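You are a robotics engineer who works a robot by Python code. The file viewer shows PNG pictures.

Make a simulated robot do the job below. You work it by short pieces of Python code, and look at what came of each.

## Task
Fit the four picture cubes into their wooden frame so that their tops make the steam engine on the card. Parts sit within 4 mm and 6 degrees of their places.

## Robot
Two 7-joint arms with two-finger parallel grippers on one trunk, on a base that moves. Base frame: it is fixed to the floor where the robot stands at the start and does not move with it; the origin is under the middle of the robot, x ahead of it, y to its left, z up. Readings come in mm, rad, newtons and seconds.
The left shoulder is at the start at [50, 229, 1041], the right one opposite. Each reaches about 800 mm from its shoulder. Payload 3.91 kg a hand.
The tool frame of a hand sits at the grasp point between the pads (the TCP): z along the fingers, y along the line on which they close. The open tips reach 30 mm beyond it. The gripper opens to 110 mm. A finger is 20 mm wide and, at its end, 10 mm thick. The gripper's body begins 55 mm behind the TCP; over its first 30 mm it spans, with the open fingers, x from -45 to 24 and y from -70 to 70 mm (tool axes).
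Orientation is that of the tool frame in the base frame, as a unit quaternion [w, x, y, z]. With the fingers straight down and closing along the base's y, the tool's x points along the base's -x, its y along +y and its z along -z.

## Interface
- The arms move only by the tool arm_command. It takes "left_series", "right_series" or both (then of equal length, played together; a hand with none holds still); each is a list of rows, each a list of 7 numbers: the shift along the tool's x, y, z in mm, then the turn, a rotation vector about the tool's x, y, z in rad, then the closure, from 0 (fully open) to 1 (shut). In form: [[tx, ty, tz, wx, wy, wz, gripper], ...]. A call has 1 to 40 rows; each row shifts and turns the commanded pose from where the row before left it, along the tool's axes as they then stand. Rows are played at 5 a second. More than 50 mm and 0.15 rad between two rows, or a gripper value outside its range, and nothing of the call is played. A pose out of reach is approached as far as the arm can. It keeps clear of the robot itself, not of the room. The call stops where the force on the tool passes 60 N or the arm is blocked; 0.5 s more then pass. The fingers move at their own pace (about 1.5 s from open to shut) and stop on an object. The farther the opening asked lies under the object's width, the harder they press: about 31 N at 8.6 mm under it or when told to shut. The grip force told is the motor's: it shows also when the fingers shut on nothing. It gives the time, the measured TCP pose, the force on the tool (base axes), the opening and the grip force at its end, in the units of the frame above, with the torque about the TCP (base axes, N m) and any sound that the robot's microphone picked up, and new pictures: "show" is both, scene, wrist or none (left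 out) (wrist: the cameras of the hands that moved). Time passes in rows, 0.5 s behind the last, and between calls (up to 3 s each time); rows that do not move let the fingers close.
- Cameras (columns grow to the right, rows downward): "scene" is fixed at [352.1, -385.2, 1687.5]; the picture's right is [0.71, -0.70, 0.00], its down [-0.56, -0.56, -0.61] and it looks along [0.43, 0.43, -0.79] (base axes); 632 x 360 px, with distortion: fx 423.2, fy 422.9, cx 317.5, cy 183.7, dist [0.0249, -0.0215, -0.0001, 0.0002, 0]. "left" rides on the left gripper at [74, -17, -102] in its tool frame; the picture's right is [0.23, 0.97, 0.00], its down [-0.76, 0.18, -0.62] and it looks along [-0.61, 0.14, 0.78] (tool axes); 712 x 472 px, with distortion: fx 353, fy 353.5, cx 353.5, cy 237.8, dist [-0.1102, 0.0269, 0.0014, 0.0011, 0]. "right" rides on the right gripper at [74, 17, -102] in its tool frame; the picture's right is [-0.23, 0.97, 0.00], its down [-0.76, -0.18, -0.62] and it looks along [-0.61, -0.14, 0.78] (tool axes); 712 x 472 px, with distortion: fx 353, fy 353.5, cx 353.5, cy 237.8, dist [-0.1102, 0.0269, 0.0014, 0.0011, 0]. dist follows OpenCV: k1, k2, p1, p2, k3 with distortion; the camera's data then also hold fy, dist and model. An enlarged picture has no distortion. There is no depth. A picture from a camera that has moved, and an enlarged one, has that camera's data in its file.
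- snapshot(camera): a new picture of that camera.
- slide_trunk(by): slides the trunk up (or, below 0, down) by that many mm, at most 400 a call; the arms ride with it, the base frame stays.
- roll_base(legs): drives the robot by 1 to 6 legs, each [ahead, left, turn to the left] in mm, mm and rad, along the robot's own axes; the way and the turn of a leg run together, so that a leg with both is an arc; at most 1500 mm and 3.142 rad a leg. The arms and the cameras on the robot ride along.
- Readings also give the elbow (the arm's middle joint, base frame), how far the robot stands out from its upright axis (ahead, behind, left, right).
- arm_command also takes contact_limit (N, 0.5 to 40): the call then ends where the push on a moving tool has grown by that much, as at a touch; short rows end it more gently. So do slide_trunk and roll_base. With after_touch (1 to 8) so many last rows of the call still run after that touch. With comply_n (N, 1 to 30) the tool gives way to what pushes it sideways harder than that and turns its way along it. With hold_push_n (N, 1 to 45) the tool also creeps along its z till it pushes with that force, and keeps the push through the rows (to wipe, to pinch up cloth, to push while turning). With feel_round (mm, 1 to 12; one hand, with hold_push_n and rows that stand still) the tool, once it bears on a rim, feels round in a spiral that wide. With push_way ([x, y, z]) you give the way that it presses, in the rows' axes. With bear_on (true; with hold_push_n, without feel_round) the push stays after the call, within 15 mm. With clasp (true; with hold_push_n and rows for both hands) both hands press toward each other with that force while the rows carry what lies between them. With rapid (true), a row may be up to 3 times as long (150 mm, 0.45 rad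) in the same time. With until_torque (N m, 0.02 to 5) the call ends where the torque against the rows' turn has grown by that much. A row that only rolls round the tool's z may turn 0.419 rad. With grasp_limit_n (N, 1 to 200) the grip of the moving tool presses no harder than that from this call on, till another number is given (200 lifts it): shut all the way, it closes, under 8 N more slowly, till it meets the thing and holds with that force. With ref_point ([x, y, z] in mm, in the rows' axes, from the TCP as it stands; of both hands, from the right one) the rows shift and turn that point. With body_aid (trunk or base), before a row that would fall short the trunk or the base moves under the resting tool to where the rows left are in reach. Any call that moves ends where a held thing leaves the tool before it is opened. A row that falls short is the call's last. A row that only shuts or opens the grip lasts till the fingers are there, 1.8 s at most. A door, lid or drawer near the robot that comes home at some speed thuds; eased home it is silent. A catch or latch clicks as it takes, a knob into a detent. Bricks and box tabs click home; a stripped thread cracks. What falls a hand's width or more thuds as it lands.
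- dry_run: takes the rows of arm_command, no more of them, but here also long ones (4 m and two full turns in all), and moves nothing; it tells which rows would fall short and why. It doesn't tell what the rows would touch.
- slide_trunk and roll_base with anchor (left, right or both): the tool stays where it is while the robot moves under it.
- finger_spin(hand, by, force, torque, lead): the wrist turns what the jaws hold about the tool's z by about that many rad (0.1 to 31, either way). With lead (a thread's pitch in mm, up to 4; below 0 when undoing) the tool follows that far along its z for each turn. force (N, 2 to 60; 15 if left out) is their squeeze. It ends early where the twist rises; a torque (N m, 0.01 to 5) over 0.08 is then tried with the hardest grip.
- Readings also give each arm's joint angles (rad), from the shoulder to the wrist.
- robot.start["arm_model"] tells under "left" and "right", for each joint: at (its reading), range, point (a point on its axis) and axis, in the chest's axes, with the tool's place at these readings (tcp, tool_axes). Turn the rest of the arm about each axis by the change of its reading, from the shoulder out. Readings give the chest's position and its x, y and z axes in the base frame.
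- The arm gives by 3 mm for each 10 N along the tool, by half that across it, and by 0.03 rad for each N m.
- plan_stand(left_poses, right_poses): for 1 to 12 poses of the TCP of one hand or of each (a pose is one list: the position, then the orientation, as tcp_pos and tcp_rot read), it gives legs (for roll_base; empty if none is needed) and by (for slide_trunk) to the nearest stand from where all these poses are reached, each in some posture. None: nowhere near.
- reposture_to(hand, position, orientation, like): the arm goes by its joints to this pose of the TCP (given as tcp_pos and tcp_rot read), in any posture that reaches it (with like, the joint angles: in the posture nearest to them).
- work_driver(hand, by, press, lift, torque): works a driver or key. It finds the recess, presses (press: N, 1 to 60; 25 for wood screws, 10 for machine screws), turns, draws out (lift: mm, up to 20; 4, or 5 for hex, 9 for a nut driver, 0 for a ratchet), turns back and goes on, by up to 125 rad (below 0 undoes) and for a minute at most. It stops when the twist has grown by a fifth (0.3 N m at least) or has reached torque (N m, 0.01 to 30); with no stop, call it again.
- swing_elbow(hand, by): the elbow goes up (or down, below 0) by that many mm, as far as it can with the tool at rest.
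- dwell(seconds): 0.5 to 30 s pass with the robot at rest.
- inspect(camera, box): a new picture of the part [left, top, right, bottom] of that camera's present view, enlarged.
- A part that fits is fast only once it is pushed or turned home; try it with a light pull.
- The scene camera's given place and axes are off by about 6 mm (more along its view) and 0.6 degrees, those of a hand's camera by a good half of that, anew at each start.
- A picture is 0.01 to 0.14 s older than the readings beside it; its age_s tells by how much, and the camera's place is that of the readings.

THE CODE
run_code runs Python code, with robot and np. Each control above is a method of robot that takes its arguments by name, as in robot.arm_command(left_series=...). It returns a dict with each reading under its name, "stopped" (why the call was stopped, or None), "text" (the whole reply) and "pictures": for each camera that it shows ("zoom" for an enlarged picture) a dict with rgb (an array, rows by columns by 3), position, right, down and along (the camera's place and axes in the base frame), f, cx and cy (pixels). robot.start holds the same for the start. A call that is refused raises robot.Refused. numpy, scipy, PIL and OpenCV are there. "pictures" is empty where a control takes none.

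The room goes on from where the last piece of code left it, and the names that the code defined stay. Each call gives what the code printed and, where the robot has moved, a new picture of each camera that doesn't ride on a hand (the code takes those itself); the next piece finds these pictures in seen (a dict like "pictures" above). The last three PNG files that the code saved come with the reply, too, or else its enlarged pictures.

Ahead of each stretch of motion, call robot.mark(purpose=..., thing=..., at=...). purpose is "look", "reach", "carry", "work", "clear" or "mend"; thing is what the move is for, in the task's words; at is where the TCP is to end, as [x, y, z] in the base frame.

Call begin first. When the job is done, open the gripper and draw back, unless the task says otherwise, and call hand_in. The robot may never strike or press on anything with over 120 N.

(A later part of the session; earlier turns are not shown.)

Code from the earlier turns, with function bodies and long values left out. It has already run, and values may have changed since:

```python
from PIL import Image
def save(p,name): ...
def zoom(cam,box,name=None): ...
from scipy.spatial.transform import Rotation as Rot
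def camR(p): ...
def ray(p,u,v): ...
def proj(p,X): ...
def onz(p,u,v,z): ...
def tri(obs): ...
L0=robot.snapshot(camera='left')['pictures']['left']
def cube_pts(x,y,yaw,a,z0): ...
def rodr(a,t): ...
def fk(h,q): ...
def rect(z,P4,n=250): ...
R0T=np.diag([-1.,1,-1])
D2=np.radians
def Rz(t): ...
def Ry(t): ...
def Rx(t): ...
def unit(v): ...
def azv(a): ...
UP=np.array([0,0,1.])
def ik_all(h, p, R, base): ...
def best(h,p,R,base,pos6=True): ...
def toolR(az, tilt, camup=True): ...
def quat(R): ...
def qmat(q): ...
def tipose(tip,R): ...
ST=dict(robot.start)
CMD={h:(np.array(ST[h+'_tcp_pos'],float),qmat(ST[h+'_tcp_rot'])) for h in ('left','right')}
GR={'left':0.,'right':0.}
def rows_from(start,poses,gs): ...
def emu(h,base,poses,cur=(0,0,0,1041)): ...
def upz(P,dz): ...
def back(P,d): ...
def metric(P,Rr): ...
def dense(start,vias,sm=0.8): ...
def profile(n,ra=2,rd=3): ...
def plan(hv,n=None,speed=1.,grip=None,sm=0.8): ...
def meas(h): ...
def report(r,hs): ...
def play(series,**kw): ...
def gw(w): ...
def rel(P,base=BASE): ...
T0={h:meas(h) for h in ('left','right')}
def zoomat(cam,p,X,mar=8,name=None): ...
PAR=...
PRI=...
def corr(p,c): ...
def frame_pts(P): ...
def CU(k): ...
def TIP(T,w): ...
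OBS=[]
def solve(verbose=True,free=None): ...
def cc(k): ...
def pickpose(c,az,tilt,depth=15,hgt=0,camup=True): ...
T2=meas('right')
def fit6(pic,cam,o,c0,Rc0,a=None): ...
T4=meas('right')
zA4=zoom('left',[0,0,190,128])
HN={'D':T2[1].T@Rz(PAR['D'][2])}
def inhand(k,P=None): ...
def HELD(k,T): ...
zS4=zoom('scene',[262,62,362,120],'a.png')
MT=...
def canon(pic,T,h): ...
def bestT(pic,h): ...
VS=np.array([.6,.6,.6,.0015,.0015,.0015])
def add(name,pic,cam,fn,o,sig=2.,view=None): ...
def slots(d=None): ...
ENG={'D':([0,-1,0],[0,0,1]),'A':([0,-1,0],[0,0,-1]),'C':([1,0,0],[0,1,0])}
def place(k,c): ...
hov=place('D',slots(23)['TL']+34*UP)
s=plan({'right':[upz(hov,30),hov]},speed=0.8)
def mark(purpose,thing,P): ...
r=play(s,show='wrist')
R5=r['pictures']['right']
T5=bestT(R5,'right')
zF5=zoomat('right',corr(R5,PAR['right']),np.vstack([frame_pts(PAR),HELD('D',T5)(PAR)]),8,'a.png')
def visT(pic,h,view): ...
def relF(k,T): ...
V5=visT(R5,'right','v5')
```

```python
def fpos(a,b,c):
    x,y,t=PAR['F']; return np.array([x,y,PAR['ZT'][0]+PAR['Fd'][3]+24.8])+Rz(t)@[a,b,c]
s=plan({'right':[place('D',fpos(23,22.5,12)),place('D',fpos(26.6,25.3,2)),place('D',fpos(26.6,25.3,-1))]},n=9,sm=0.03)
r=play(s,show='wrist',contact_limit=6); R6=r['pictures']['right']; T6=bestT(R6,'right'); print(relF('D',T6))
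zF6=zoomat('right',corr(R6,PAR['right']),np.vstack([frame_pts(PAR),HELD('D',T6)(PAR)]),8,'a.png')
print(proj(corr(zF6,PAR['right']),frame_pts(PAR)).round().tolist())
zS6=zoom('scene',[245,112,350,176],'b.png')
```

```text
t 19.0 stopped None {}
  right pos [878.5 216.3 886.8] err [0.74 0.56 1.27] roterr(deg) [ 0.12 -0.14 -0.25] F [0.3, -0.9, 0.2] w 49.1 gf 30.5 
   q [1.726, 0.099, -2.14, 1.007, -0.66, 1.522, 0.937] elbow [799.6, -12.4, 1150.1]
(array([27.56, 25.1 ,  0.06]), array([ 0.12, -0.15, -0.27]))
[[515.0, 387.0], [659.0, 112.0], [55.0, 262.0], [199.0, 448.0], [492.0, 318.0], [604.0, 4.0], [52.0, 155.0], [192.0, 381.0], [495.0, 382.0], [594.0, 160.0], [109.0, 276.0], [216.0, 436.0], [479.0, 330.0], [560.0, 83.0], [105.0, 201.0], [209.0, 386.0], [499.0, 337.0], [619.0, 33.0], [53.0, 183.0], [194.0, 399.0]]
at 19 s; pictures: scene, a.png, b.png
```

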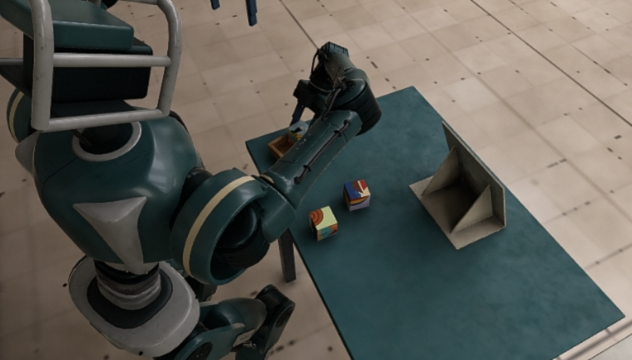

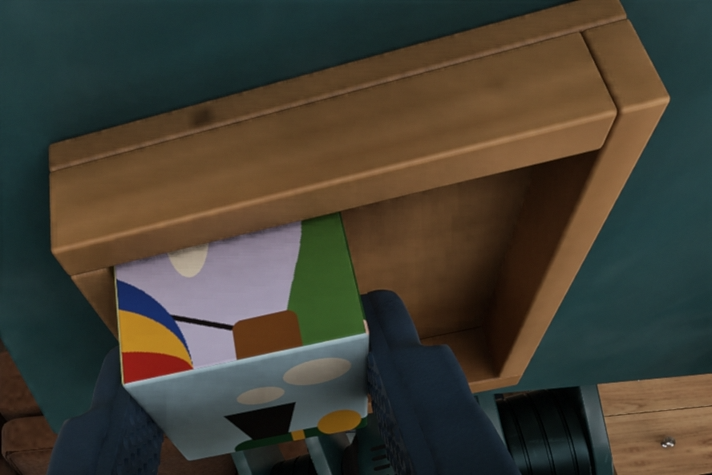

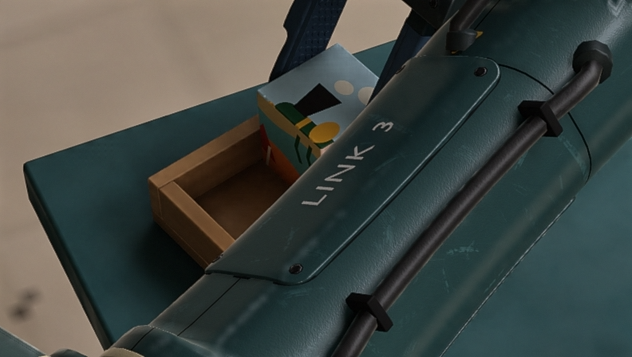

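```python
# keep the first frame pose for the old observations; 'F' is from now on the present pose
FN=[0]
def FR(key): return lambda P:frame_pts({**P,'F':P[key]})
def newframe():
    key='F%d'%FN[0]; FN[0]+=1; PAR[key]=PAR['F'].copy()
    for i,o in enumerate(OBS):
        if o[3] is frame_pts: OBS[i]=o[:3]+(FR(key),)+o[4:]
newframe()
add('r6F',zF6,'right',frame_pts,{0:(518,383),1:(670,99),2:(51,252),5:(615,-10),6:(49,145),8:(498,377),9:(601,149),10:(107,267),12:(482,326),17:(628,18),18:(50,172)},1.5,'v6')
add('s6F',zS6,'scene',frame_pts,{3:(148,180),11:(174,181),7:(154,220)},1.5)
add('s6hD',zS6,'scene',HELD('D',T6),{0:(337,43),4:(257,91)},2.5)
solve(False)
print(PAR['F0'],PAR['F'],np.degrees(PAR['F'][2]),PAR['Fd'],PAR['ZT'],PAR['a']); print(relF('D',visT(R6,'right','v6')))
z=zoom('right',[265,105,345,160],'a.png'); z2=zoom('scene',[268,118,308,148],'b.png')
```

```text
[837.01 192.9   -0.07] [839.22 192.64  -0.07] -4.0272551681383675 [118.57 101.39  29.31   8.08] [819.63] [49.14]
(array([25.06, 24.81, -0.01]), array([ 0.13, -0.17, -0.16]))
at 19 s; pictures: a.png, b.png
```

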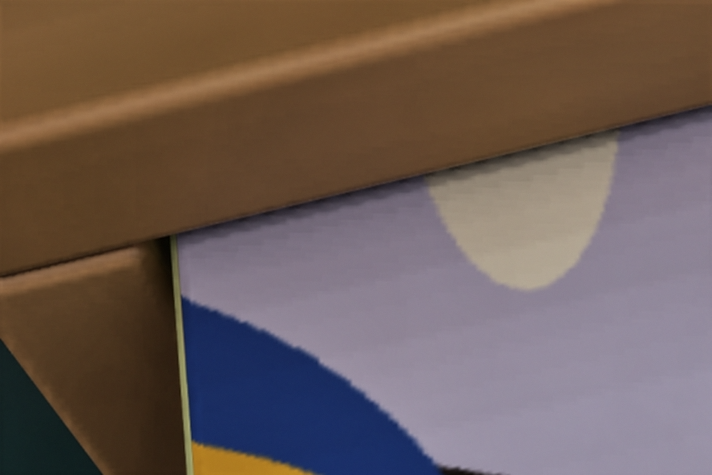

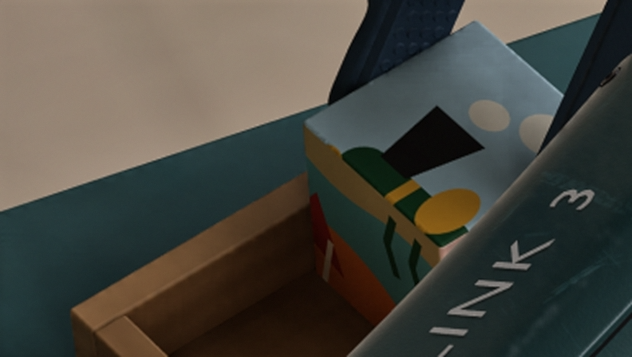

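```python
fy=Rz(PAR['F'][2])[:,1]
P=(CMD['right'][0]+2.0*fy-0.3*UP,CMD['right'][1])
mark('carry','picture cube (engine top-left quarter)',P)
r=play(plan({'right':[P]},n=2),show='wrist',contact_limit=6)
R7=r['pictures']['right']; T7=bestT(R7,'right'); print(T7[0]-T6[0])
z=zoom('right',[265,105,345,160],'a.png')
```

```text
t 19.8 stopped None {}
  right pos [877.7 218.5 886.1] err [-0.2   0.76  0.87] roterr(deg) [ 0.12 -0.14 -0.25] F [-1.0, -1.1, -0.9] w 49.1 gf 31.1 
   q [1.724, 0.094, -2.138, 1.005, -0.66, 1.522, 0.939] elbow [799.3, -10.6, 1145.4]
[-1.39  2.96 -0.14]
at 20 s; pictures: scene, a.png
```

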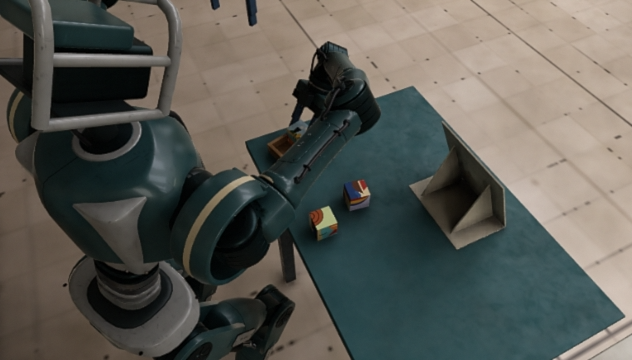

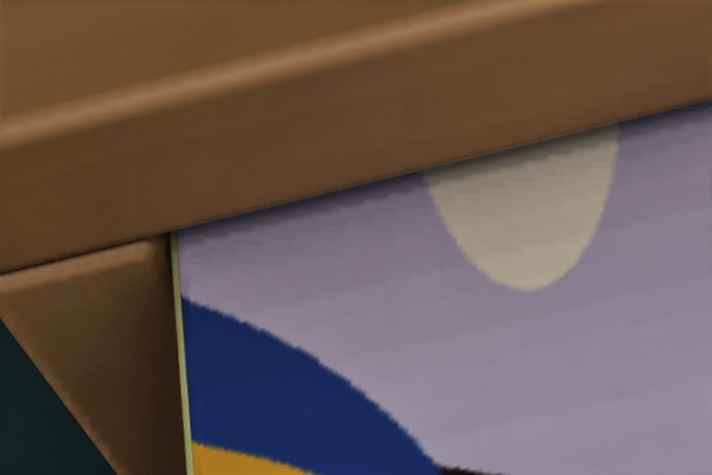

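```python
azB=np.degrees(PAR['B'][2])+90
pB=tipose(cc('B')+7*UP-2*azv(azB),toolR(azB,-28)); preB=upz(pB,50)
P0=CMD['right']
s=plan({'right':[upz(P0,55),upz(preB,25),preB]},grip={'right':lambda f:gw(62) if f<0.15 else gw(76)})
print(len(s['right_series']),robot.dry_run(**s)['text'])
mark('clear','picture cube (engine top-left quarter)',P0)
r=play({'right_series':[[0,0,0,0,0,0,gw(62)]]})
mark('reach','picture cube (engine face underneath)',pB)
r=play(s,show='wrist'); R8=r['pictures']['right']; T8=bestT(R8,'right'); save(R8,'r.png')
zB8=zoomat('right',corr(R8,PAR['right']),CU('B')(PAR),15,'a.png'); print(proj(corr(zB8,PAR['right']),CU('B')(PAR)).round().tolist())
zS8=zoom('scene',[245,112,350,182],'b.png')
```

```text
12 every row is in reach
t 20.4 stopped None {}
  right pos [877.6 218.8 886.1] err [-0.3   1.06  0.87] roterr(deg) [ 0.12 -0.14 -0.25] F [0.4, 0.1, -0.8] w 62.2 gf 0.1 
   q [1.724, 0.094, -2.138, 1.005, -0.66, 1.522, 0.939] elbow [799.3, -10.6, 1145.4]
t 23.3 stopped None {}
  right pos [840.4  -6.8 925.5] err [ 0.24  0.36 -2.18] roterr(deg) [-0.13  0.09 -0.28] F [-0.1, -0.6, 1.0] w 76.1 gf 0.1 
   q [2.039, 0.613, -2.241, 1.81, -1.22, 1.614, 0.08] elbow [762.1, -173.1, 1219.1]
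[[289.0, 438.0], [515.0, 389.0], [496.0, 196.0], [202.0, 269.0], [276.0, 270.0], [479.0, 220.0], [452.0, 3.0], [196.0, 76.0]]
at 23 s; pictures: scene, r.png, a.png, b.png
```

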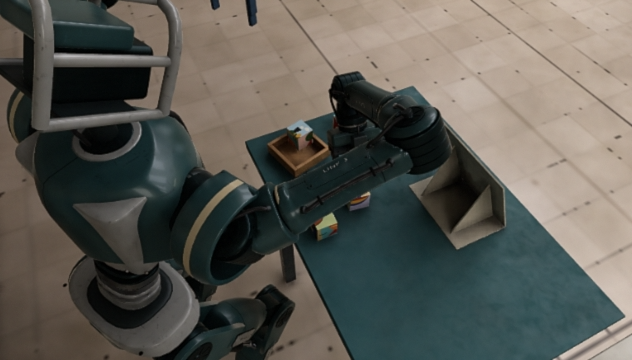

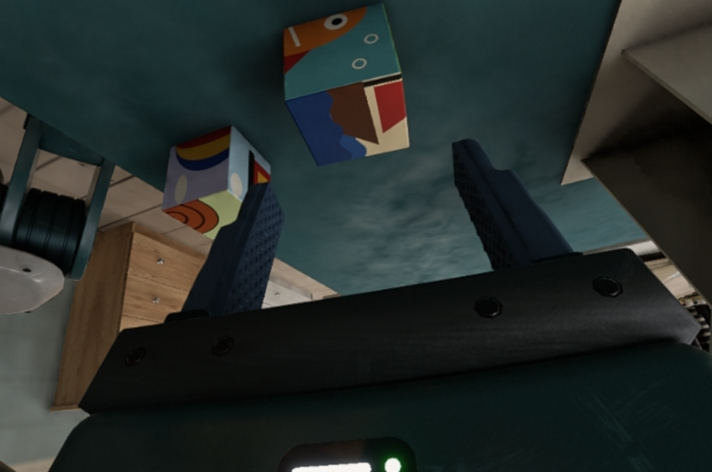

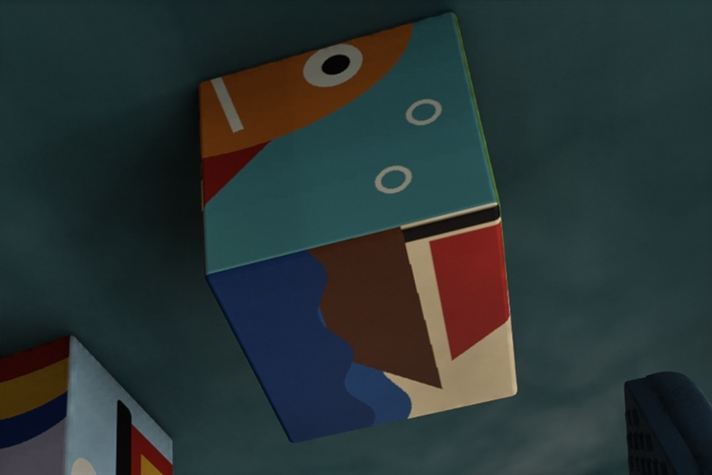

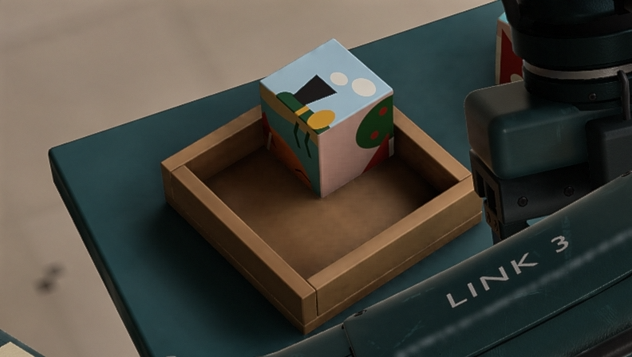

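```python
newframe()
def PL(k): return lambda P:cube_pts(*P['p'+k],P['a'][0],P['ZT'][0]+P['Fd'][3])
PAR['pD']=np.array([*slots(25.3)['TL'][:2],PAR['F'][2]])
add('s8F',zS8,'scene',frame_pts,{0:(302,297),3:(161,161),4:(305,333),7:(167,199),8:(307,278),11:(184,163),9:(464,182)},1.5)
add('s8D',zS8,'scene',PL('D'),{0:(320,131),1:(394,88),2:(335,38),3:(260,81),4:(321,198),5:(392,153)},1.5)
add('r8B',zB8,'right',CU('B'),{0:(292,443),1:(518,394),2:(498,203),3:(206,275),6:(456,11),7:(199,83)},2,'v8')
solve(False); print(PAR['B'],np.degrees(PAR['B'][2]),PAR['F'],np.degrees(PAR['F'][2]),Rz(-PAR['F'][2])[:2,:2]@(PAR['pD'][:2]-PAR['F'][:2]),np.degrees(PAR['pD'][2]))
print(visT(R8,'right','v8')[0]-CMD['right'][0])
azB=np.degrees(PAR['B'][2])+90
pB=tipose(cc('B')+8*UP-2*azv(azB),toolR(azB,-28))
s=plan({'right':[pB]},speed=0.5); s['right_series'].append([0,0,0,0,0,0,1.0])
r=play(s,show='wrist'); R9=r['pictures']['right']; T9=bestT(R9,'right')
zB9=zoomat('right',corr(R9,PAR['right']),CU('B')(PAR),15,'a.png')
```

```text
[834.67 -18.18  -0.48] -27.285676862618892 [840.42 194.45  -0.07] -4.141611455870682 [24.55 25.83] -4.152358359895317
[ 0.98  0.44 -1.45]
t 25.5 stopped None {}
  right pos [838.9  -6.5 877.6] err [-1.31  0.94 -1.51] roterr(deg) [-0.05  0.11 -0.4 ] F [0.0, -0.5, -0.4] w 49.4 gf 30.5 
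   q [1.904, 0.614, -2.224, 1.798, -1.319, 1.562, 0.12] elbow [772.2, -172.0, 1186.0]
at 26 s; pictures: scene, a.png
```

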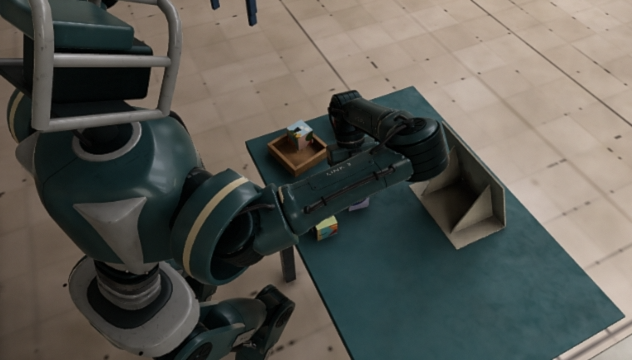

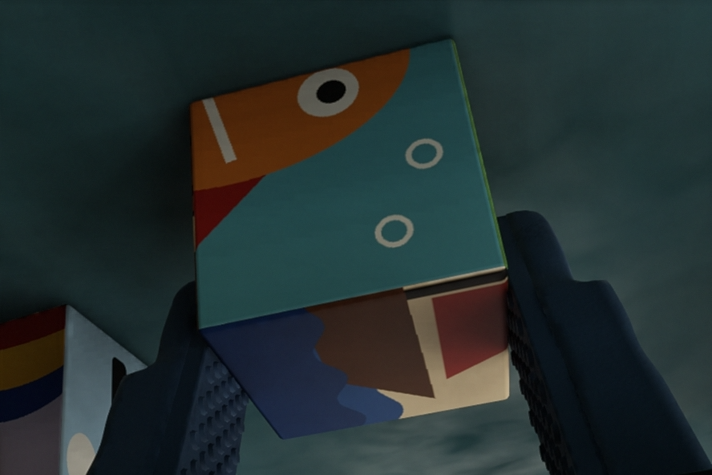

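```python
def held(k,h,pic,T,o,Rw,cw,name=None):
    HN[k]=T[1].T@Rw; c=T[1].T@(cw-T[0]); PAR['h'+k]=np.r_[c,0,0,0]; PRI['h'+k]=(np.r_[c[0],0,c[2],0,0,0],np.array([1.5,.7,1.5,.007,.01,.007]))
    add('h'+k,canon(pic,T,h),h,HELD(k,T),o,2); solve(False); print('in hand',k,PAR['h'+k][:3],np.degrees(PAR['h'+k][3:]),'expected',c)
held('Br','right',zB9,T9,{0:(281,439),1:(510,398),2:(507,267),3:(198,331),6:(455,39),7:(190,103)},Rz(PAR['B'][2]),cc('B'))
HC=np.array([790,110,1020.]); RcH=Rz(D2(10))@Rx(np.pi/2)
ch,Rh=inhand('Br'); Rr=RcH@Rh.T; hB=(HC-Rr@ch,Rr)
RL=Rz(D2(10))@Rx(D2(-90))@R0T
hL=tipose(HC+azv(100)*(24.7-10),RL); preL=back(hL,40)
s=plan({'right':[upz(CMD['right'],60),hB],'left':[preL]},grip={'left':gw(74)}); d=robot.dry_run(**s)['text']; print(len(s['right_series']),d,hB[0],preL[0])
if d.startswith('every'):
    mark('carry','picture cube (engine face underneath), to the other hand',hB)
    r=play(s,show='wrist'); L10=r['pictures']['left']; R10=r['pictures']['right']; TL10=bestT(L10,'left'); TR10=bestT(R10,'right')
    save(L10,'l.png'); save(R10,'r.png')
    zL10=zoomat('left',corr(L10,PAR['left']),HELD('Br',TR10)(PAR),20,'a.png'); print(proj(corr(zL10,PAR['left']),HELD('Br',TR10)(PAR)).round().tolist())
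```

```text
in hand Br [ 4.64  0.13 34.63] [ 0.01 -0.11  0.15] expected [ 4.44  1.54 34.76]
16 every row is in reach [ 795.64   77.71 1032.09] [ 775.29  193.41 1020.  ]
t 29.0 stopped None {}
  right pos [ 796.    78.6 1034.2] err [0.36 0.89 2.11] roterr(deg) [ 0.03 -0.12 -0.27] F [0.2, 0.1, -0.2] w 49.4 gf 30.9 
   q [1.74, 1.312, -1.714, 2.126, -0.609, 0.867, -1.11] elbow [644.1, -327.2, 1123.4]
  left pos [ 777.   193.8 1021.1] err [1.71 0.39 1.1 ] roterr(deg) [-0.1   0.24  0.3 ] F [0.4, 0.2, -0.2] w 73.9 gf 0.1 
   q [0.894, 0.721, -1.098, 2.084, -0.946, 0.438, -2.59] elbow [570.9, 619.6, 963.4]
[[483.0, 116.0], [420.0, 314.0], [226.0, 272.0], [261.0, 61.0], [514.0, 200.0], [434.0, 424.0], [201.0, 377.0], [240.0, 135.0]]
at 29 s; pictures: scene, l.png, r.png, a.png
```

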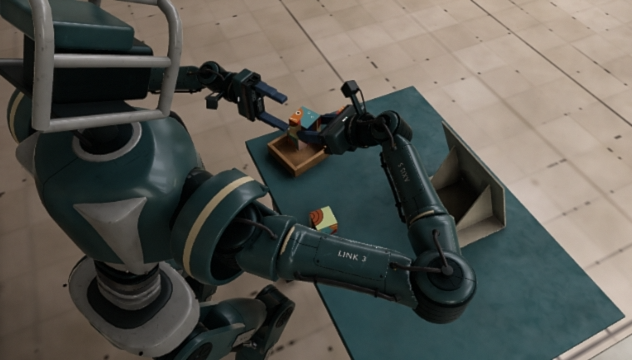

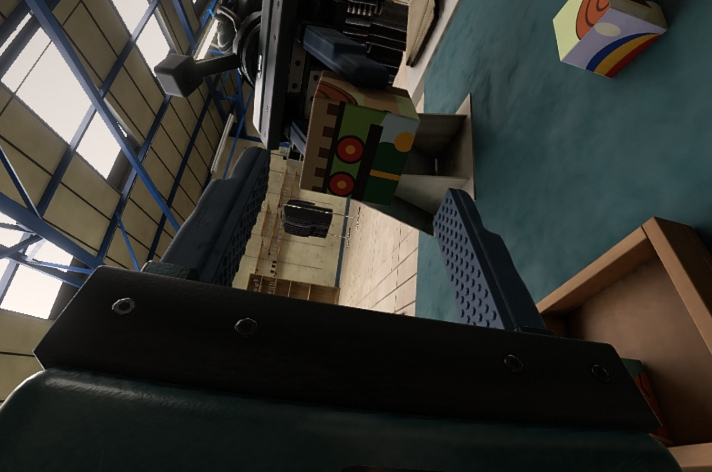

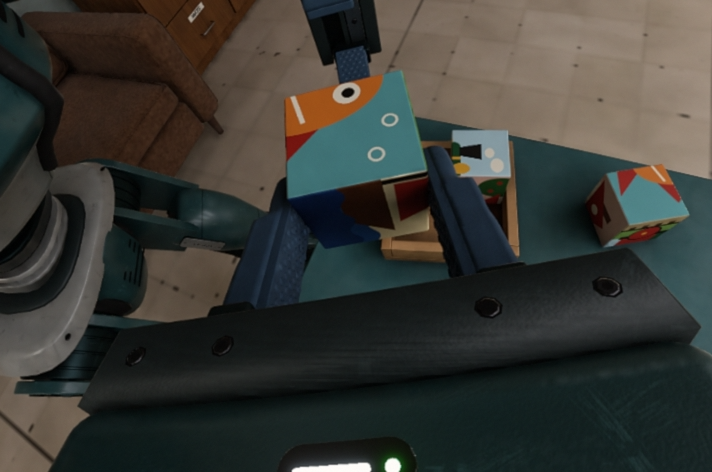

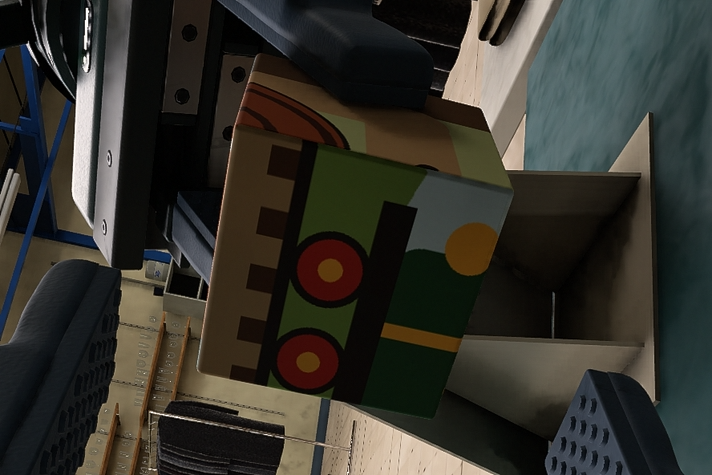

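```python
zA10=zoom('right',[575,155,700,255]); zC10=zoom('left',[545,0,675,85])
Image.fromarray(np.hstack([zA10['rgb'],zC10['rgb']])).save('a.png')
zF10=zoom('right',[370,115,540,270]); zG10=zoom('left',[525,205,712,335])
Image.fromarray(np.hstack([zF10['rgb'],zG10['rgb']])).save('b.png')
zS10=zoom('scene',[255,85,335,145],'c.png')
for z,h,f in ((zA10,'right',CU('A')),(zC10,'left',CU('C')),(zF10,'right',frame_pts),(zF10,'right',PL('D')),(zG10,'left',frame_pts),(zS10,'scene',HELD('Br',TR10)),(zS10,'scene',TIP(TL10,73.9))): print(proj(corr(z,PAR[h]),f(PAR)).round().tolist())
```

```text
[[303.0, 343.0], [621.0, 293.0], [481.0, 56.0], [189.0, 108.0], [169.0, 443.0], [437.0, 403.0], [328.0, 191.0], [79.0, 234.0]]
[[315.0, -157.0], [64.0, 155.0], [93.0, 360.0], [369.0, 66.0], [595.0, -62.0], [306.0, 228.0], [350.0, 433.0], [670.0, 162.0]]
[[132.0, 409.0], [548.0, 432.0], [532.0, 87.0], [166.0, 93.0], [143.0, 440.0], [525.0, 464.0], [513.0, 140.0], [174.0, 142.0], [162.0, 385.0], [514.0, 402.0], [504.0, 109.0], [189.0, 113.0], [169.0, 409.0], [500.0, 427.0], [492.0, 148.0], [193.0, 149.0], [140.0, 432.0], [531.0, 455.0], [518.0, 126.0], [172.0, 130.0]]
[[342.0, 193.0], [523.0, 194.0], [517.0, 53.0], [346.0, 57.0], [333.0, 273.0], [490.0, 276.0], [487.0, 149.0], [338.0, 149.0]]
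[[476.0, 61.0], [26.0, 363.0], [192.0, 960.0], [1054.0, 947.0], [624.0, 94.0], [132.0, 381.0], [330.0, 972.0], [1272.0, 970.0], [453.0, 133.0], [58.0, 382.0], [210.0, 901.0], [890.0, 854.0], [560.0, 155.0], [138.0, 395.0], [312.0, 911.0], [1039.0, 871.0], [584.0, 85.0], [103.0, 376.0], [293.0, 969.0], [1213.0, 964.0]]
[[389.0, 352.0], [468.0, 273.0], [468.0, 178.0], [386.0, 257.0], [284.0, 294.0], [363.0, 218.0], [360.0, 122.0], [276.0, 199.0]]
[[236.0, 115.0], [269.0, 85.0], [249.0, 262.0], [280.0, 232.0]]
at 29 s; pictures: a.png, b.png, c.png
```

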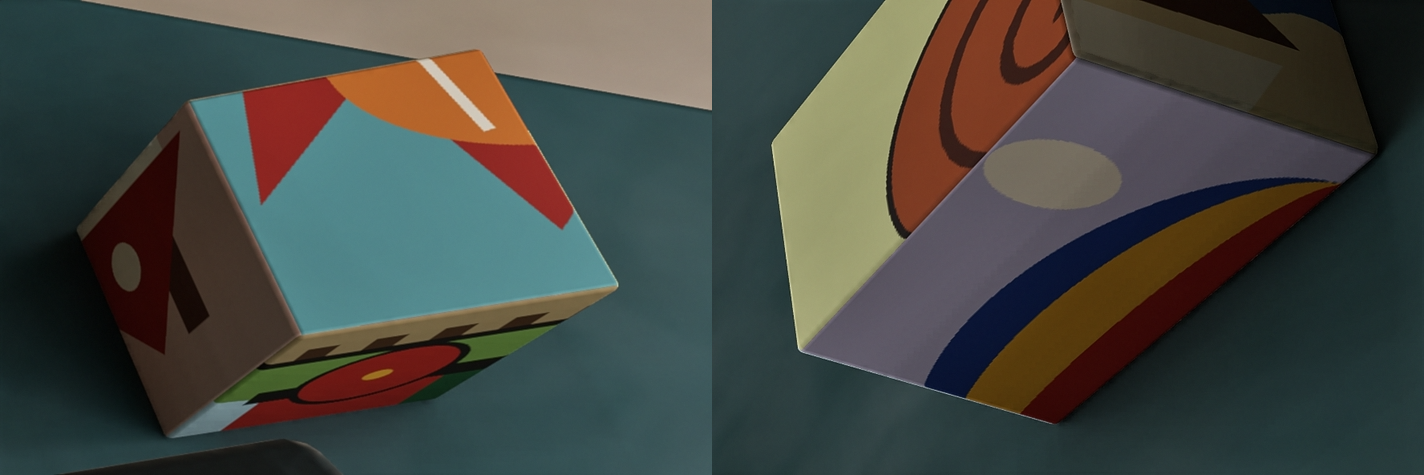

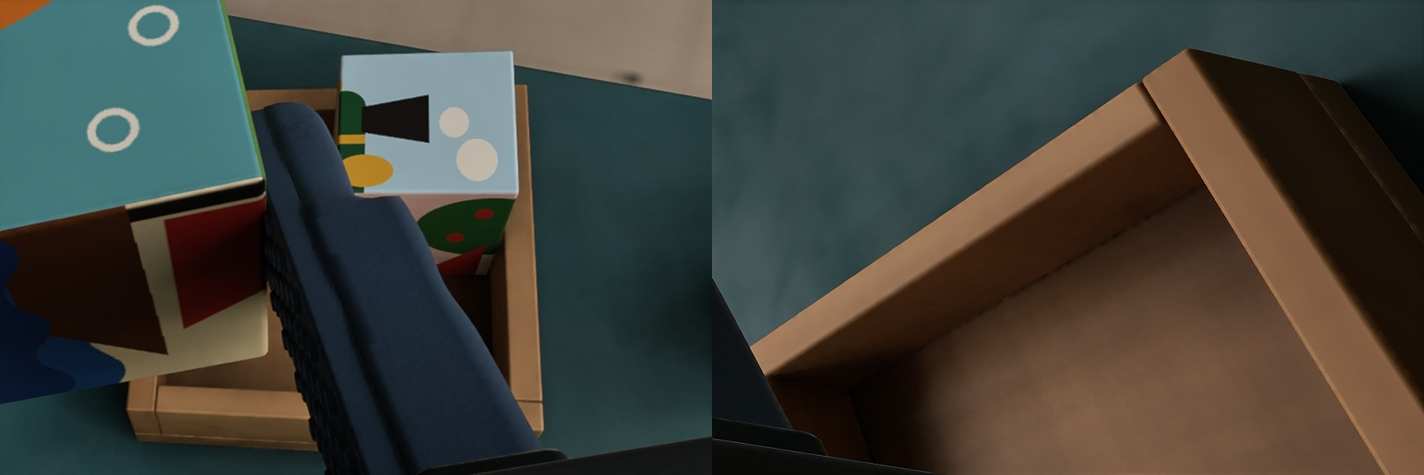

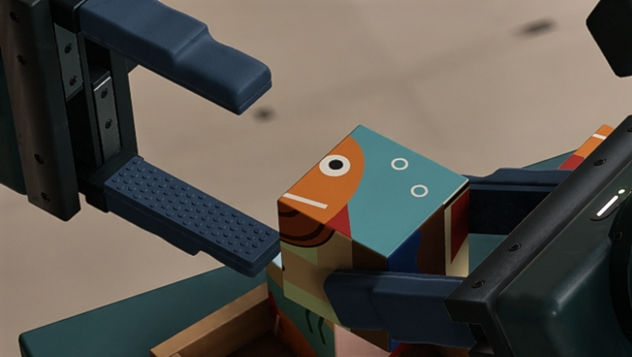

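```python
add('r10A',zA10,'right',CU('A'),{0:(301,336),1:(620,286),2:(480,49),3:(188,100),4:(167,438),5:(435,398),7:(76,229)},2,'v10')
add('r10F',zF10,'right',frame_pts,{0:(127,409),1:(543,432),2:(527,85),4:(137,441),8:(158,386)},2,'v10')
add('r10D',zF10,'right',PL('D'),{1:(519,194),2:(513,51),3:(341,55)},2,'v10')
add('l10C',zC10,'left',CU('C'),{1:(771-712,143),2:(799-712,351),3:(1076-712,58),6:(1058-712,425),7:(1380-712,152)},3,'vl10')
add('l10F',zG10,'left',frame_pts,{0:(1188-712,48),4:(1339-712,82),8:(1164-712,121),9:(767-712,373),13:(850-712,388),16:(1302-712,73)},3,'vl10')
oB10={0:(481,107),3:(256,53),4:(514,190),5:(435,420),6:(197,373),7:(235,126)}
add('l10B',zL10,'left',HELD('Br',TR10),oB10,3,'vl10')
add('s10B',zS10,'scene',HELD('Br',TR10),{2:(468,179),3:(386,259),6:(360,124),7:(277,200),4:(284,295)},3)
solve()
ch,Rh=inhand('Br')
c,Rc,dv,e=fit6(canon(zL10,TL10,'left'),'left',oB10,TR10[0]+TR10[1]@ch,TR10[1]@Rh)
print(c,TR10[0]+TR10[1]@ch,dv,e); cl=TL10[1].T@(c-TL10[0]); print('in left tool',cl,'\n',TL10[1].T@Rc)
print(np.degrees(Rot.from_matrix(Rc@RcH.T).as_rotvec()),np.degrees(Rot.from_matrix(TR10[1]@Rh@RcH.T).as_rotvec()),np.degrees(Rot.from_matrix(TL10[1]@RL.T).as_rotvec()))
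```

```text
res {'sA': 1.6, 'sB': 1.8, 'sC': 1.2, 'sD': 1.6, 'sF': 2.3, 'r0C': 1.7, 'r0D': 3.8, 'rf1': 1.8, 'rf2': 1.6, 'lf1': 0.7, 'lf2': 1.2, 'r1D': 1.4, 'r1C': 2.0, 'r1F': 3.2, 'r1B': 0.4, 'sT1': 2.8, 'l0F': 1.5, 'r4F': 2.0, 'r4B': 3.6, 'r4C': 2.9, 'l4A': 1.3, 'l4F': 1.1, 'r2hD': 2.3, 'r4hD': 2.3, 's4hD': 1.1, 'l4hD': 2.2, 'r5F': 2.6, 'r6F': 1.4, 's6F': 0.6, 's6hD': 1.5, 's8F': 3.7, 's8D': 2.9, 'r8B': 1.3, 'hBr': 2.0, 'r10A': 1.8, 'r10F': 1.6, 'r10D': 1.8, 'l10C': 3.1, 'l10F': 4.3, 'l10B': 2.4, 's10B': 1.1}
scene [-3.31 -0.67  3.49  0.47  0.42  0.58] +- [1.59 1.48 0.88 0.08 0.09 0.06]
right [-4.43  1.45 -0.84 -0.13 -0.17  0.01] +- [0.24 0.32 0.42 0.08 0.07 0.06]
left [-0.47 -1.76  0.35 -0.12  0.43  0.1 ] +- [0.37 0.41 0.5  0.1  0.11 0.08]
ZT [820.25] +- [0.35]
a [49.18] +- [0.08]
A [998.87 176.02   9.06] +- [0.43 0.38 0.2 ]
B [834.58 -18.2  -27.29] +- [0.31 0.29 0.21]
C [719.5  -19.53 -21.03] +- [0.3  0.29 0.18]
D [ 720.19 -293.28  -57.18] +- [0.39 0.34 0.2 ]
F [839.7  194.02  -4.26] +- [0.35 0.35 0.16]
Fd [118.74 101.57  29.37   7.99] +- [0.21 0.21 0.2  0.27]
tip [ 9.72  0.46 29.11] +- [0.11 0.19 0.41]
hD [ 7.03 -0.27 35.03  0.36 -0.38 -0.34] +- [0.25 0.17 0.42 0.26 0.27 0.19]
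F0 [837.12 192.86  -3.92] +- [0.34 0.3  0.1 ]
F1 [839.32 192.5   -4.05] +- [0.48 0.46 0.16]
pD [866.31 218.28  -4.12] +- [0.44 0.46 0.46]
hBr [ 4.49 -0.06 34.56  0.15 -0.15  0.27] +- [0.26 0.19 0.44 0.25 0.28 0.21]
[ 789.26  112.5  1022.66] [ 789.81  111.02 1022.17] [-0.29  0.3   0.06] 0.9413335852169666
in left tool [ 1.29 -0.95 82.46] 
 [[-1.   -0.    0.01]
 [ 0.   -1.   -0.01]
 [ 0.01 -0.01  1.  ]]
[-0.35  0.33 -0.12] [-0.06  0.03 -0.18] [-0.01  0.15  0.26]
at 29 s; pictures: none, as the robot has not moved
```

```python
p,R=CMD['left']; hL=(p+R@[0.9,-0.8,39.3],Rz(D2(-0.4))@R)
mark('reach','picture cube (engine bottom-left quarter)',hL)
s=plan({'left':[hL]},speed=0.5); s['left_series'].append([0,0,0,0,0,0,1.0])
r=play(s,show='wrist'); print(ST['right_wrist_force'],ST['right_gripper_width'])
L11=r['pictures']['left']; TL11=bestT(L11,'left')
zL11=zoomat('left',corr(L11,PAR['left']),HELD('Br',TR10)(PAR),20,'a.png')
zS11=zoom('scene',[265,90,335,140],'c.png')
```

```text
t 31.1 stopped None {}
  left pos [ 781.7  155.1 1019.5] err [ 0.47  0.55 -1.3 ] roterr(deg) [-0.42  0.13  0.14] F [-0.9, 0.7, 2.3] w 49.2 gf 30.4 
   q [0.976, 0.616, -1.208, 2.037, -1.002, 0.351, -2.543] elbow [601.4, 600.1, 967.6]
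[0.4, -0.7, -3.1] 49.4
at 31 s; pictures: scene, a.png, c.png
```

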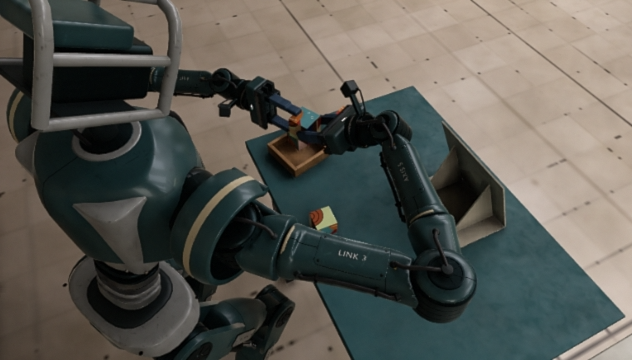

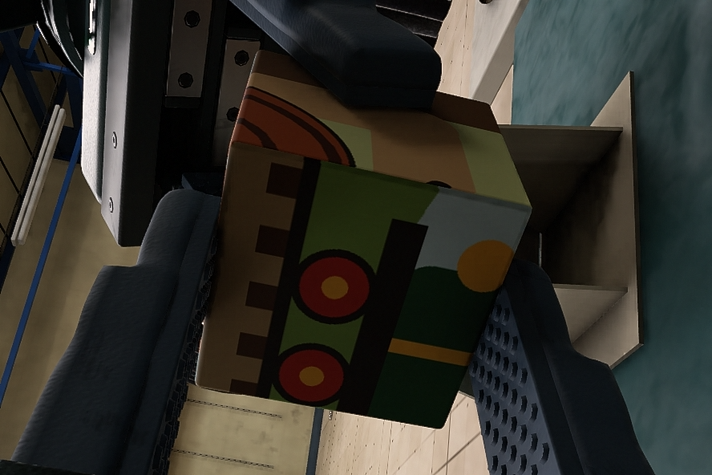

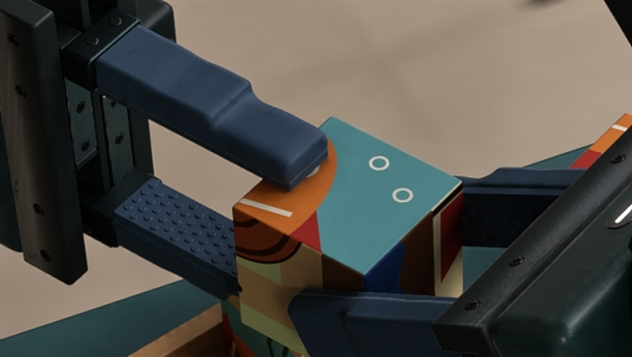

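```python
BASE=(403,163.5,0.181,1110.5); sl=slots(25.3); FY=np.degrees(PAR['F'][2])
azC=np.degrees(PAR['C'][2])+180; azA=np.degrees(PAR['A'][2])+90
def dry(h,ps): 
    return robot.dry_run(**{h+'_series':rows_from(CMD[h],ps,[GR[h]]*len(ps))})['text']
for cu in (True,False):
    pC=pickpose(cc('C'),azC,46,15,-8,cu); qC=tipose(sl['TR']+10*UP,toolR(FY+90,-44,cu))
    pA=pickpose(cc('A'),azA,45,16,-3,cu); qA=tipose(sl['BR']+9*UP,toolR(FY+180,-45,cu))
    for P in (pC,qC,pA,qA):
        x=best('right',*P,BASE); print(cu,round(x[0],2),x[1],x[2],int(x[3]))
    print(dry('right',[back(CMD['right'],40),upz(back(pC,50),20),pC,upz(pC,70),upz(qC,70),qC,upz(qC,70),back(pA,70),pA,upz(pA,80),upz(qA,80),qA]))
```

```text
True 0.52 [ 1.64  1.1  -2.05  1.84 -0.89  1.47 -2.05] [ 696.56 -287.76 1111.63] 402
True 0.21 [ 1.79 -0.19 -2.28  1.11 -1.16  1.79 -0.23] [ 772.04   74.38 1162.47] 539
True 0.94 [ 1.38  0.57 -1.6   1.05 -0.87  1.07 -1.34] [ 782.43 -153.62 1057.64] 547
True 0.27 [ 2.01  0.03 -2.26  2.24 -2.15  1.41 -0.55] [ 774.52    4.24 1229.77] 301
every row is in reach
False 0.52 [ 1.64  1.1  -2.05  1.84 -0.89  1.47  1.09] [ 696.56 -287.76 1111.63] 402
False 0.13 [ 1.85 -0.26 -2.41  1.11 -1.02  1.71  2.87] [ 760.89   89.7  1178.75] 539
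False 0.94 [ 1.38  0.57 -1.6   1.05 -0.87  1.07  1.8 ] [ 782.43 -153.62 1057.64] 547
False 0.27 [ 2.01  0.03 -2.26  2.24 -2.15  1.41  2.59] [ 774.52    4.24 1229.77] 301
every row is in reach
at 31 s; pictures: scene
```

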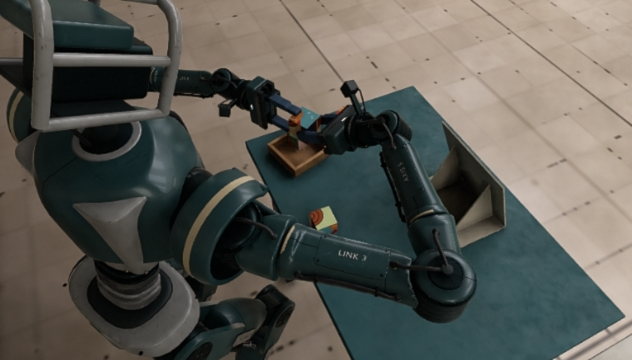

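```python
pC=pickpose(cc('C'),azC,47,15,-8); preC=upz(back(pC,45),15)
waitL=(np.array([745,480,1000.]),toolR(FY+90,0))
s=plan({'right':[back(CMD['right'],35),upz(back(preC,25),15),preC],'left':[back(CMD['left'],35),waitL]},grip={'right':gw(76)})
d=robot.dry_run(**s)['text']; print(len(s['right_series']),d)
if d.startswith('every'):
    mark('clear','picture cube (engine bottom-left quarter)',CMD['right'])
    r=play({'right_series':[[0,0,0,0,0,0,gw(76)]]}); print(ST['left_gripper_width'],ST['left_gripper_force'])
    mark('reach','picture cube (engine top-right quarter)',pC)
    r=play(s,show='wrist'); R12=r['pictures']['right']; L12=r['pictures']['left']; TR12=bestT(R12,'right'); TL12=bestT(L12,'left')
    Image.fromarray(np.hstack([L12['rgb'],R12['rgb']])).save('r.png')
    zC12=zoomat('right',corr(R12,PAR['right']),CU('C')(PAR),15,'a.png'); print(proj(corr(zC12,PAR['right']),CU('C')(PAR)).round().tolist())
    zL12=zoom('left',[250,60,470,270],'b.png')
```

```text
19 left hand would fall short: row 10, 11, 12, 13, 14, 15, 16, 17, 18 (row 10: joint 6, 7 at its end (1 is at the shoulder); short by 5.0 mm and 0.035 rad; another posture of the arm reaches the last pose; with body_aid the robot looks for a place from which the rows are in reach)
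at 31 s; pictures: scene
```

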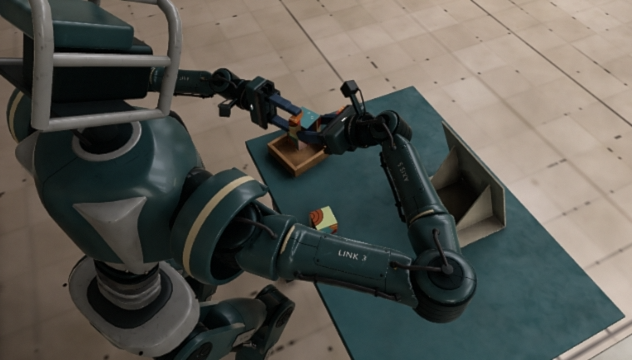

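```python
waitL=(np.array([745,515,985.]),toolR(-55,0))
qB=tipose(sl['BL']+15*UP,toolR(FY+90,0))
print(dry('left',[back(CMD['left'],35),waitL,upz(qB,70),qB]))
s=plan({'right':[back(CMD['right'],35),upz(back(preC,25),15),preC],'left':[back(CMD['left'],35),waitL]},grip={'right':gw(76)})
d=robot.dry_run(**s)['text']; print(len(s['right_series']),d)
if d.startswith('every') and dry('left',[back(CMD['left'],35),waitL,upz(qB,70),qB]).startswith('every'):
    mark('clear','picture cube (engine bottom-left quarter)',CMD['right'])
    r=play({'right_series':[[0,0,0,0,0,0,gw(76)]]}); print(ST['left_gripper_width'],ST['left_gripper_force'])
    mark('reach','picture cube (engine top-right quarter)',pC)
    r=play(s,show='wrist'); R12=r['pictures']['right']; L12=r['pictures']['left']; TR12=bestT(R12,'right'); TL12=bestT(L12,'left')
    Image.fromarray(np.hstack([L12['rgb'],R12['rgb']])).save('r.png')
    zC12=zoomat('right',corr(R12,PAR['right']),CU('C')(PAR),15,'a.png'); print(proj(corr(zC12,PAR['right']),CU('C')(PAR)).round().tolist())
    zL12=zoom('left',[250,60,470,270],'b.png')
```

```text
every row is in reach
20 every row is in reach
t 31.9 stopped None {}
  right pos [ 795.6   78.6 1032.8] err [-0.04  0.89  0.71] roterr(deg) [ 0.21 -0.14 -0.2 ] F [-0.1, 0.4, -0.9] w 76.3 gf 0.1 
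   q [1.735, 1.314, -1.714, 2.126, -0.606, 0.864, -1.121] elbow [642.0, -328.0, 1124.7]
49.2 31.1
t 36.7 stopped None {}
  right pos [778.8 -40.1 905. ] err [-0.85  2.55  2.  ] roterr(deg) [ 0.08  0.12 -0.23] F [0.3, 1.1, 0.0] w 76.3 gf 0.1 
   q [1.607, 1.108, -1.855, 1.745, -0.848, 1.663, -2.014] elbow [696.3, -292.2, 1111.7]
  left pos [746.2 517.1 984.1] err [ 1.2  2.1 -0.9] roterr(deg) [ 0.1  -0.05 -0.03] F [-0.5, -0.3, 0.3] w 49.2 gf 31.0 
   q [1.772, 1.143, -1.592, 2.012, -1.429, 1.679, -0.267] elbow [507.8, 692.3, 1138.7]
[[199.0, 115.0], [236.0, 365.0], [512.0, 305.0], [460.0, 48.0], [266.0, 236.0], [298.0, 436.0], [513.0, 391.0], [473.0, 187.0]]
at 37 s; pictures: scene, r.png, a.png, b.png
```

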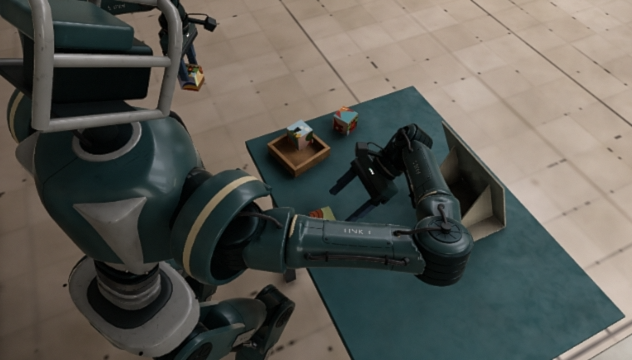

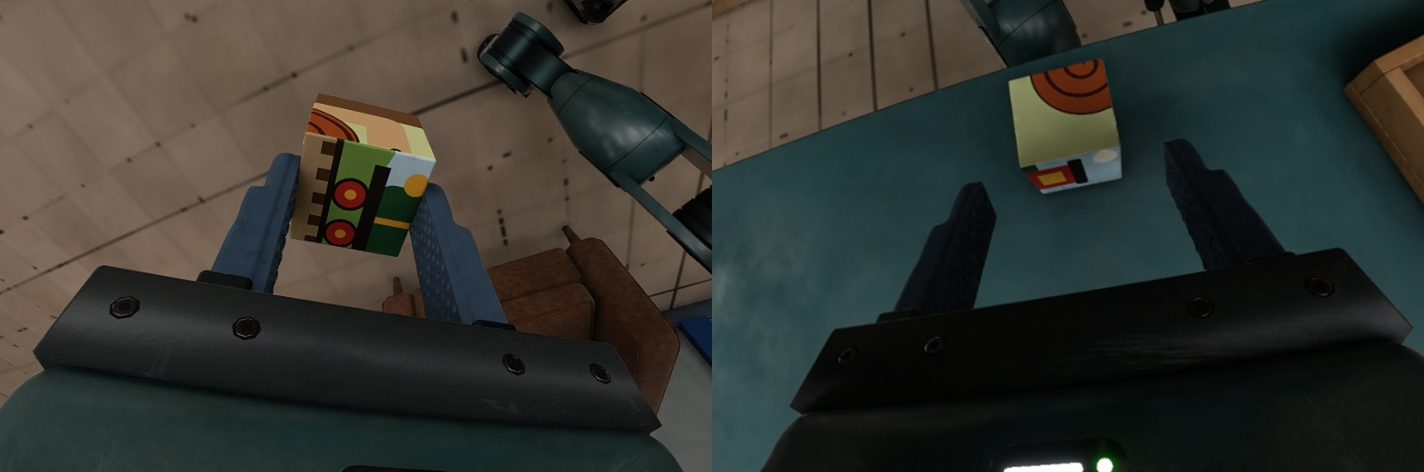

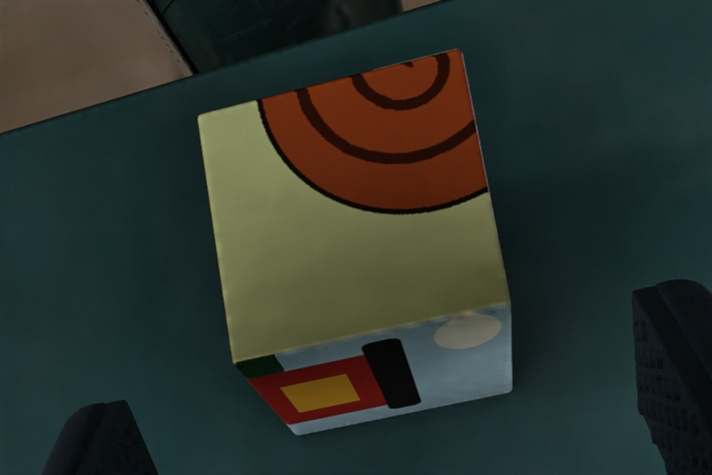

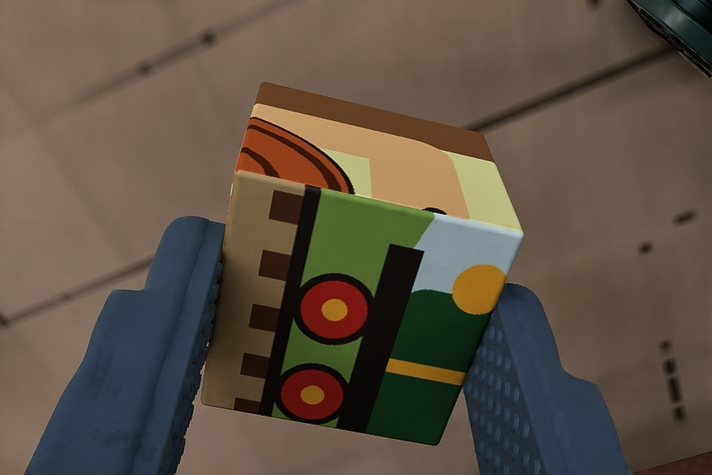

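```python
add('r12C',zC12,'right',CU('C'),{0:(197,115),1:(234,364),2:(510,301),3:(461,48),5:(296,436),6:(512,391)},2,'v12')
HN['B']=np.diag([-1.,-1,1]); PAR['hB']=np.array([0,0,44,0,0,0.]); PRI['hB']=(np.array([.5,0,44,0,0,0.]),np.array([1.5,.5,1.5,.015,.015,.01]))
add('hB',canon(zL12,TL12,'left'),'left',HELD('B',TL12),{0:(483,133),3:(261,81),4:(524,233),5:(439,446),6:(201,403),7:(235,171)},1.5)
ENG['B']=([0,0,-1],[0,-1,0])
solve(False); print(PAR['C'],np.degrees(PAR['C'][2]),PAR['hB'][:3],np.degrees(PAR['hB'][3:]))
e=visT(R12,'right','v12')[0]-CMD['right'][0]; print(e)
azC=np.degrees(PAR['C'][2])+180
pC=pickpose(cc('C')-0.8*e,azC+0.2,47,15,-8)
s=plan({'right':[upz(back(pC,20),4),pC]},speed=0.5); s['right_series'].append([0,0,0,0,0,0,1.0])
r=play(s,show='wrist'); R13=r['pictures']['right']; T13=bestT(R13,'right')
zC13=zoom('right',[260,45,450,250],'a.png')
```

```text
[719.45 -19.55  -0.37] -21.038000298757524 [-0.3   0.01 43.87] [ 0.15 -0.08 -0.21]
[-0.55  1.83  1.49]
t 39.1 stopped None {}
  right pos [751.4 -30.6 857.7] err [2.03 1.64 1.56] roterr(deg) [-0.02 -0.02 -0.01] F [-0.4, -0.1, 0.5] w 49.2 gf 30.7 
   q [1.501, 1.112, -1.881, 1.822, -0.922, 1.531, -2.019] elbow [693.3, -289.2, 1095.7]
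at 39 s; pictures: scene, a.png
```

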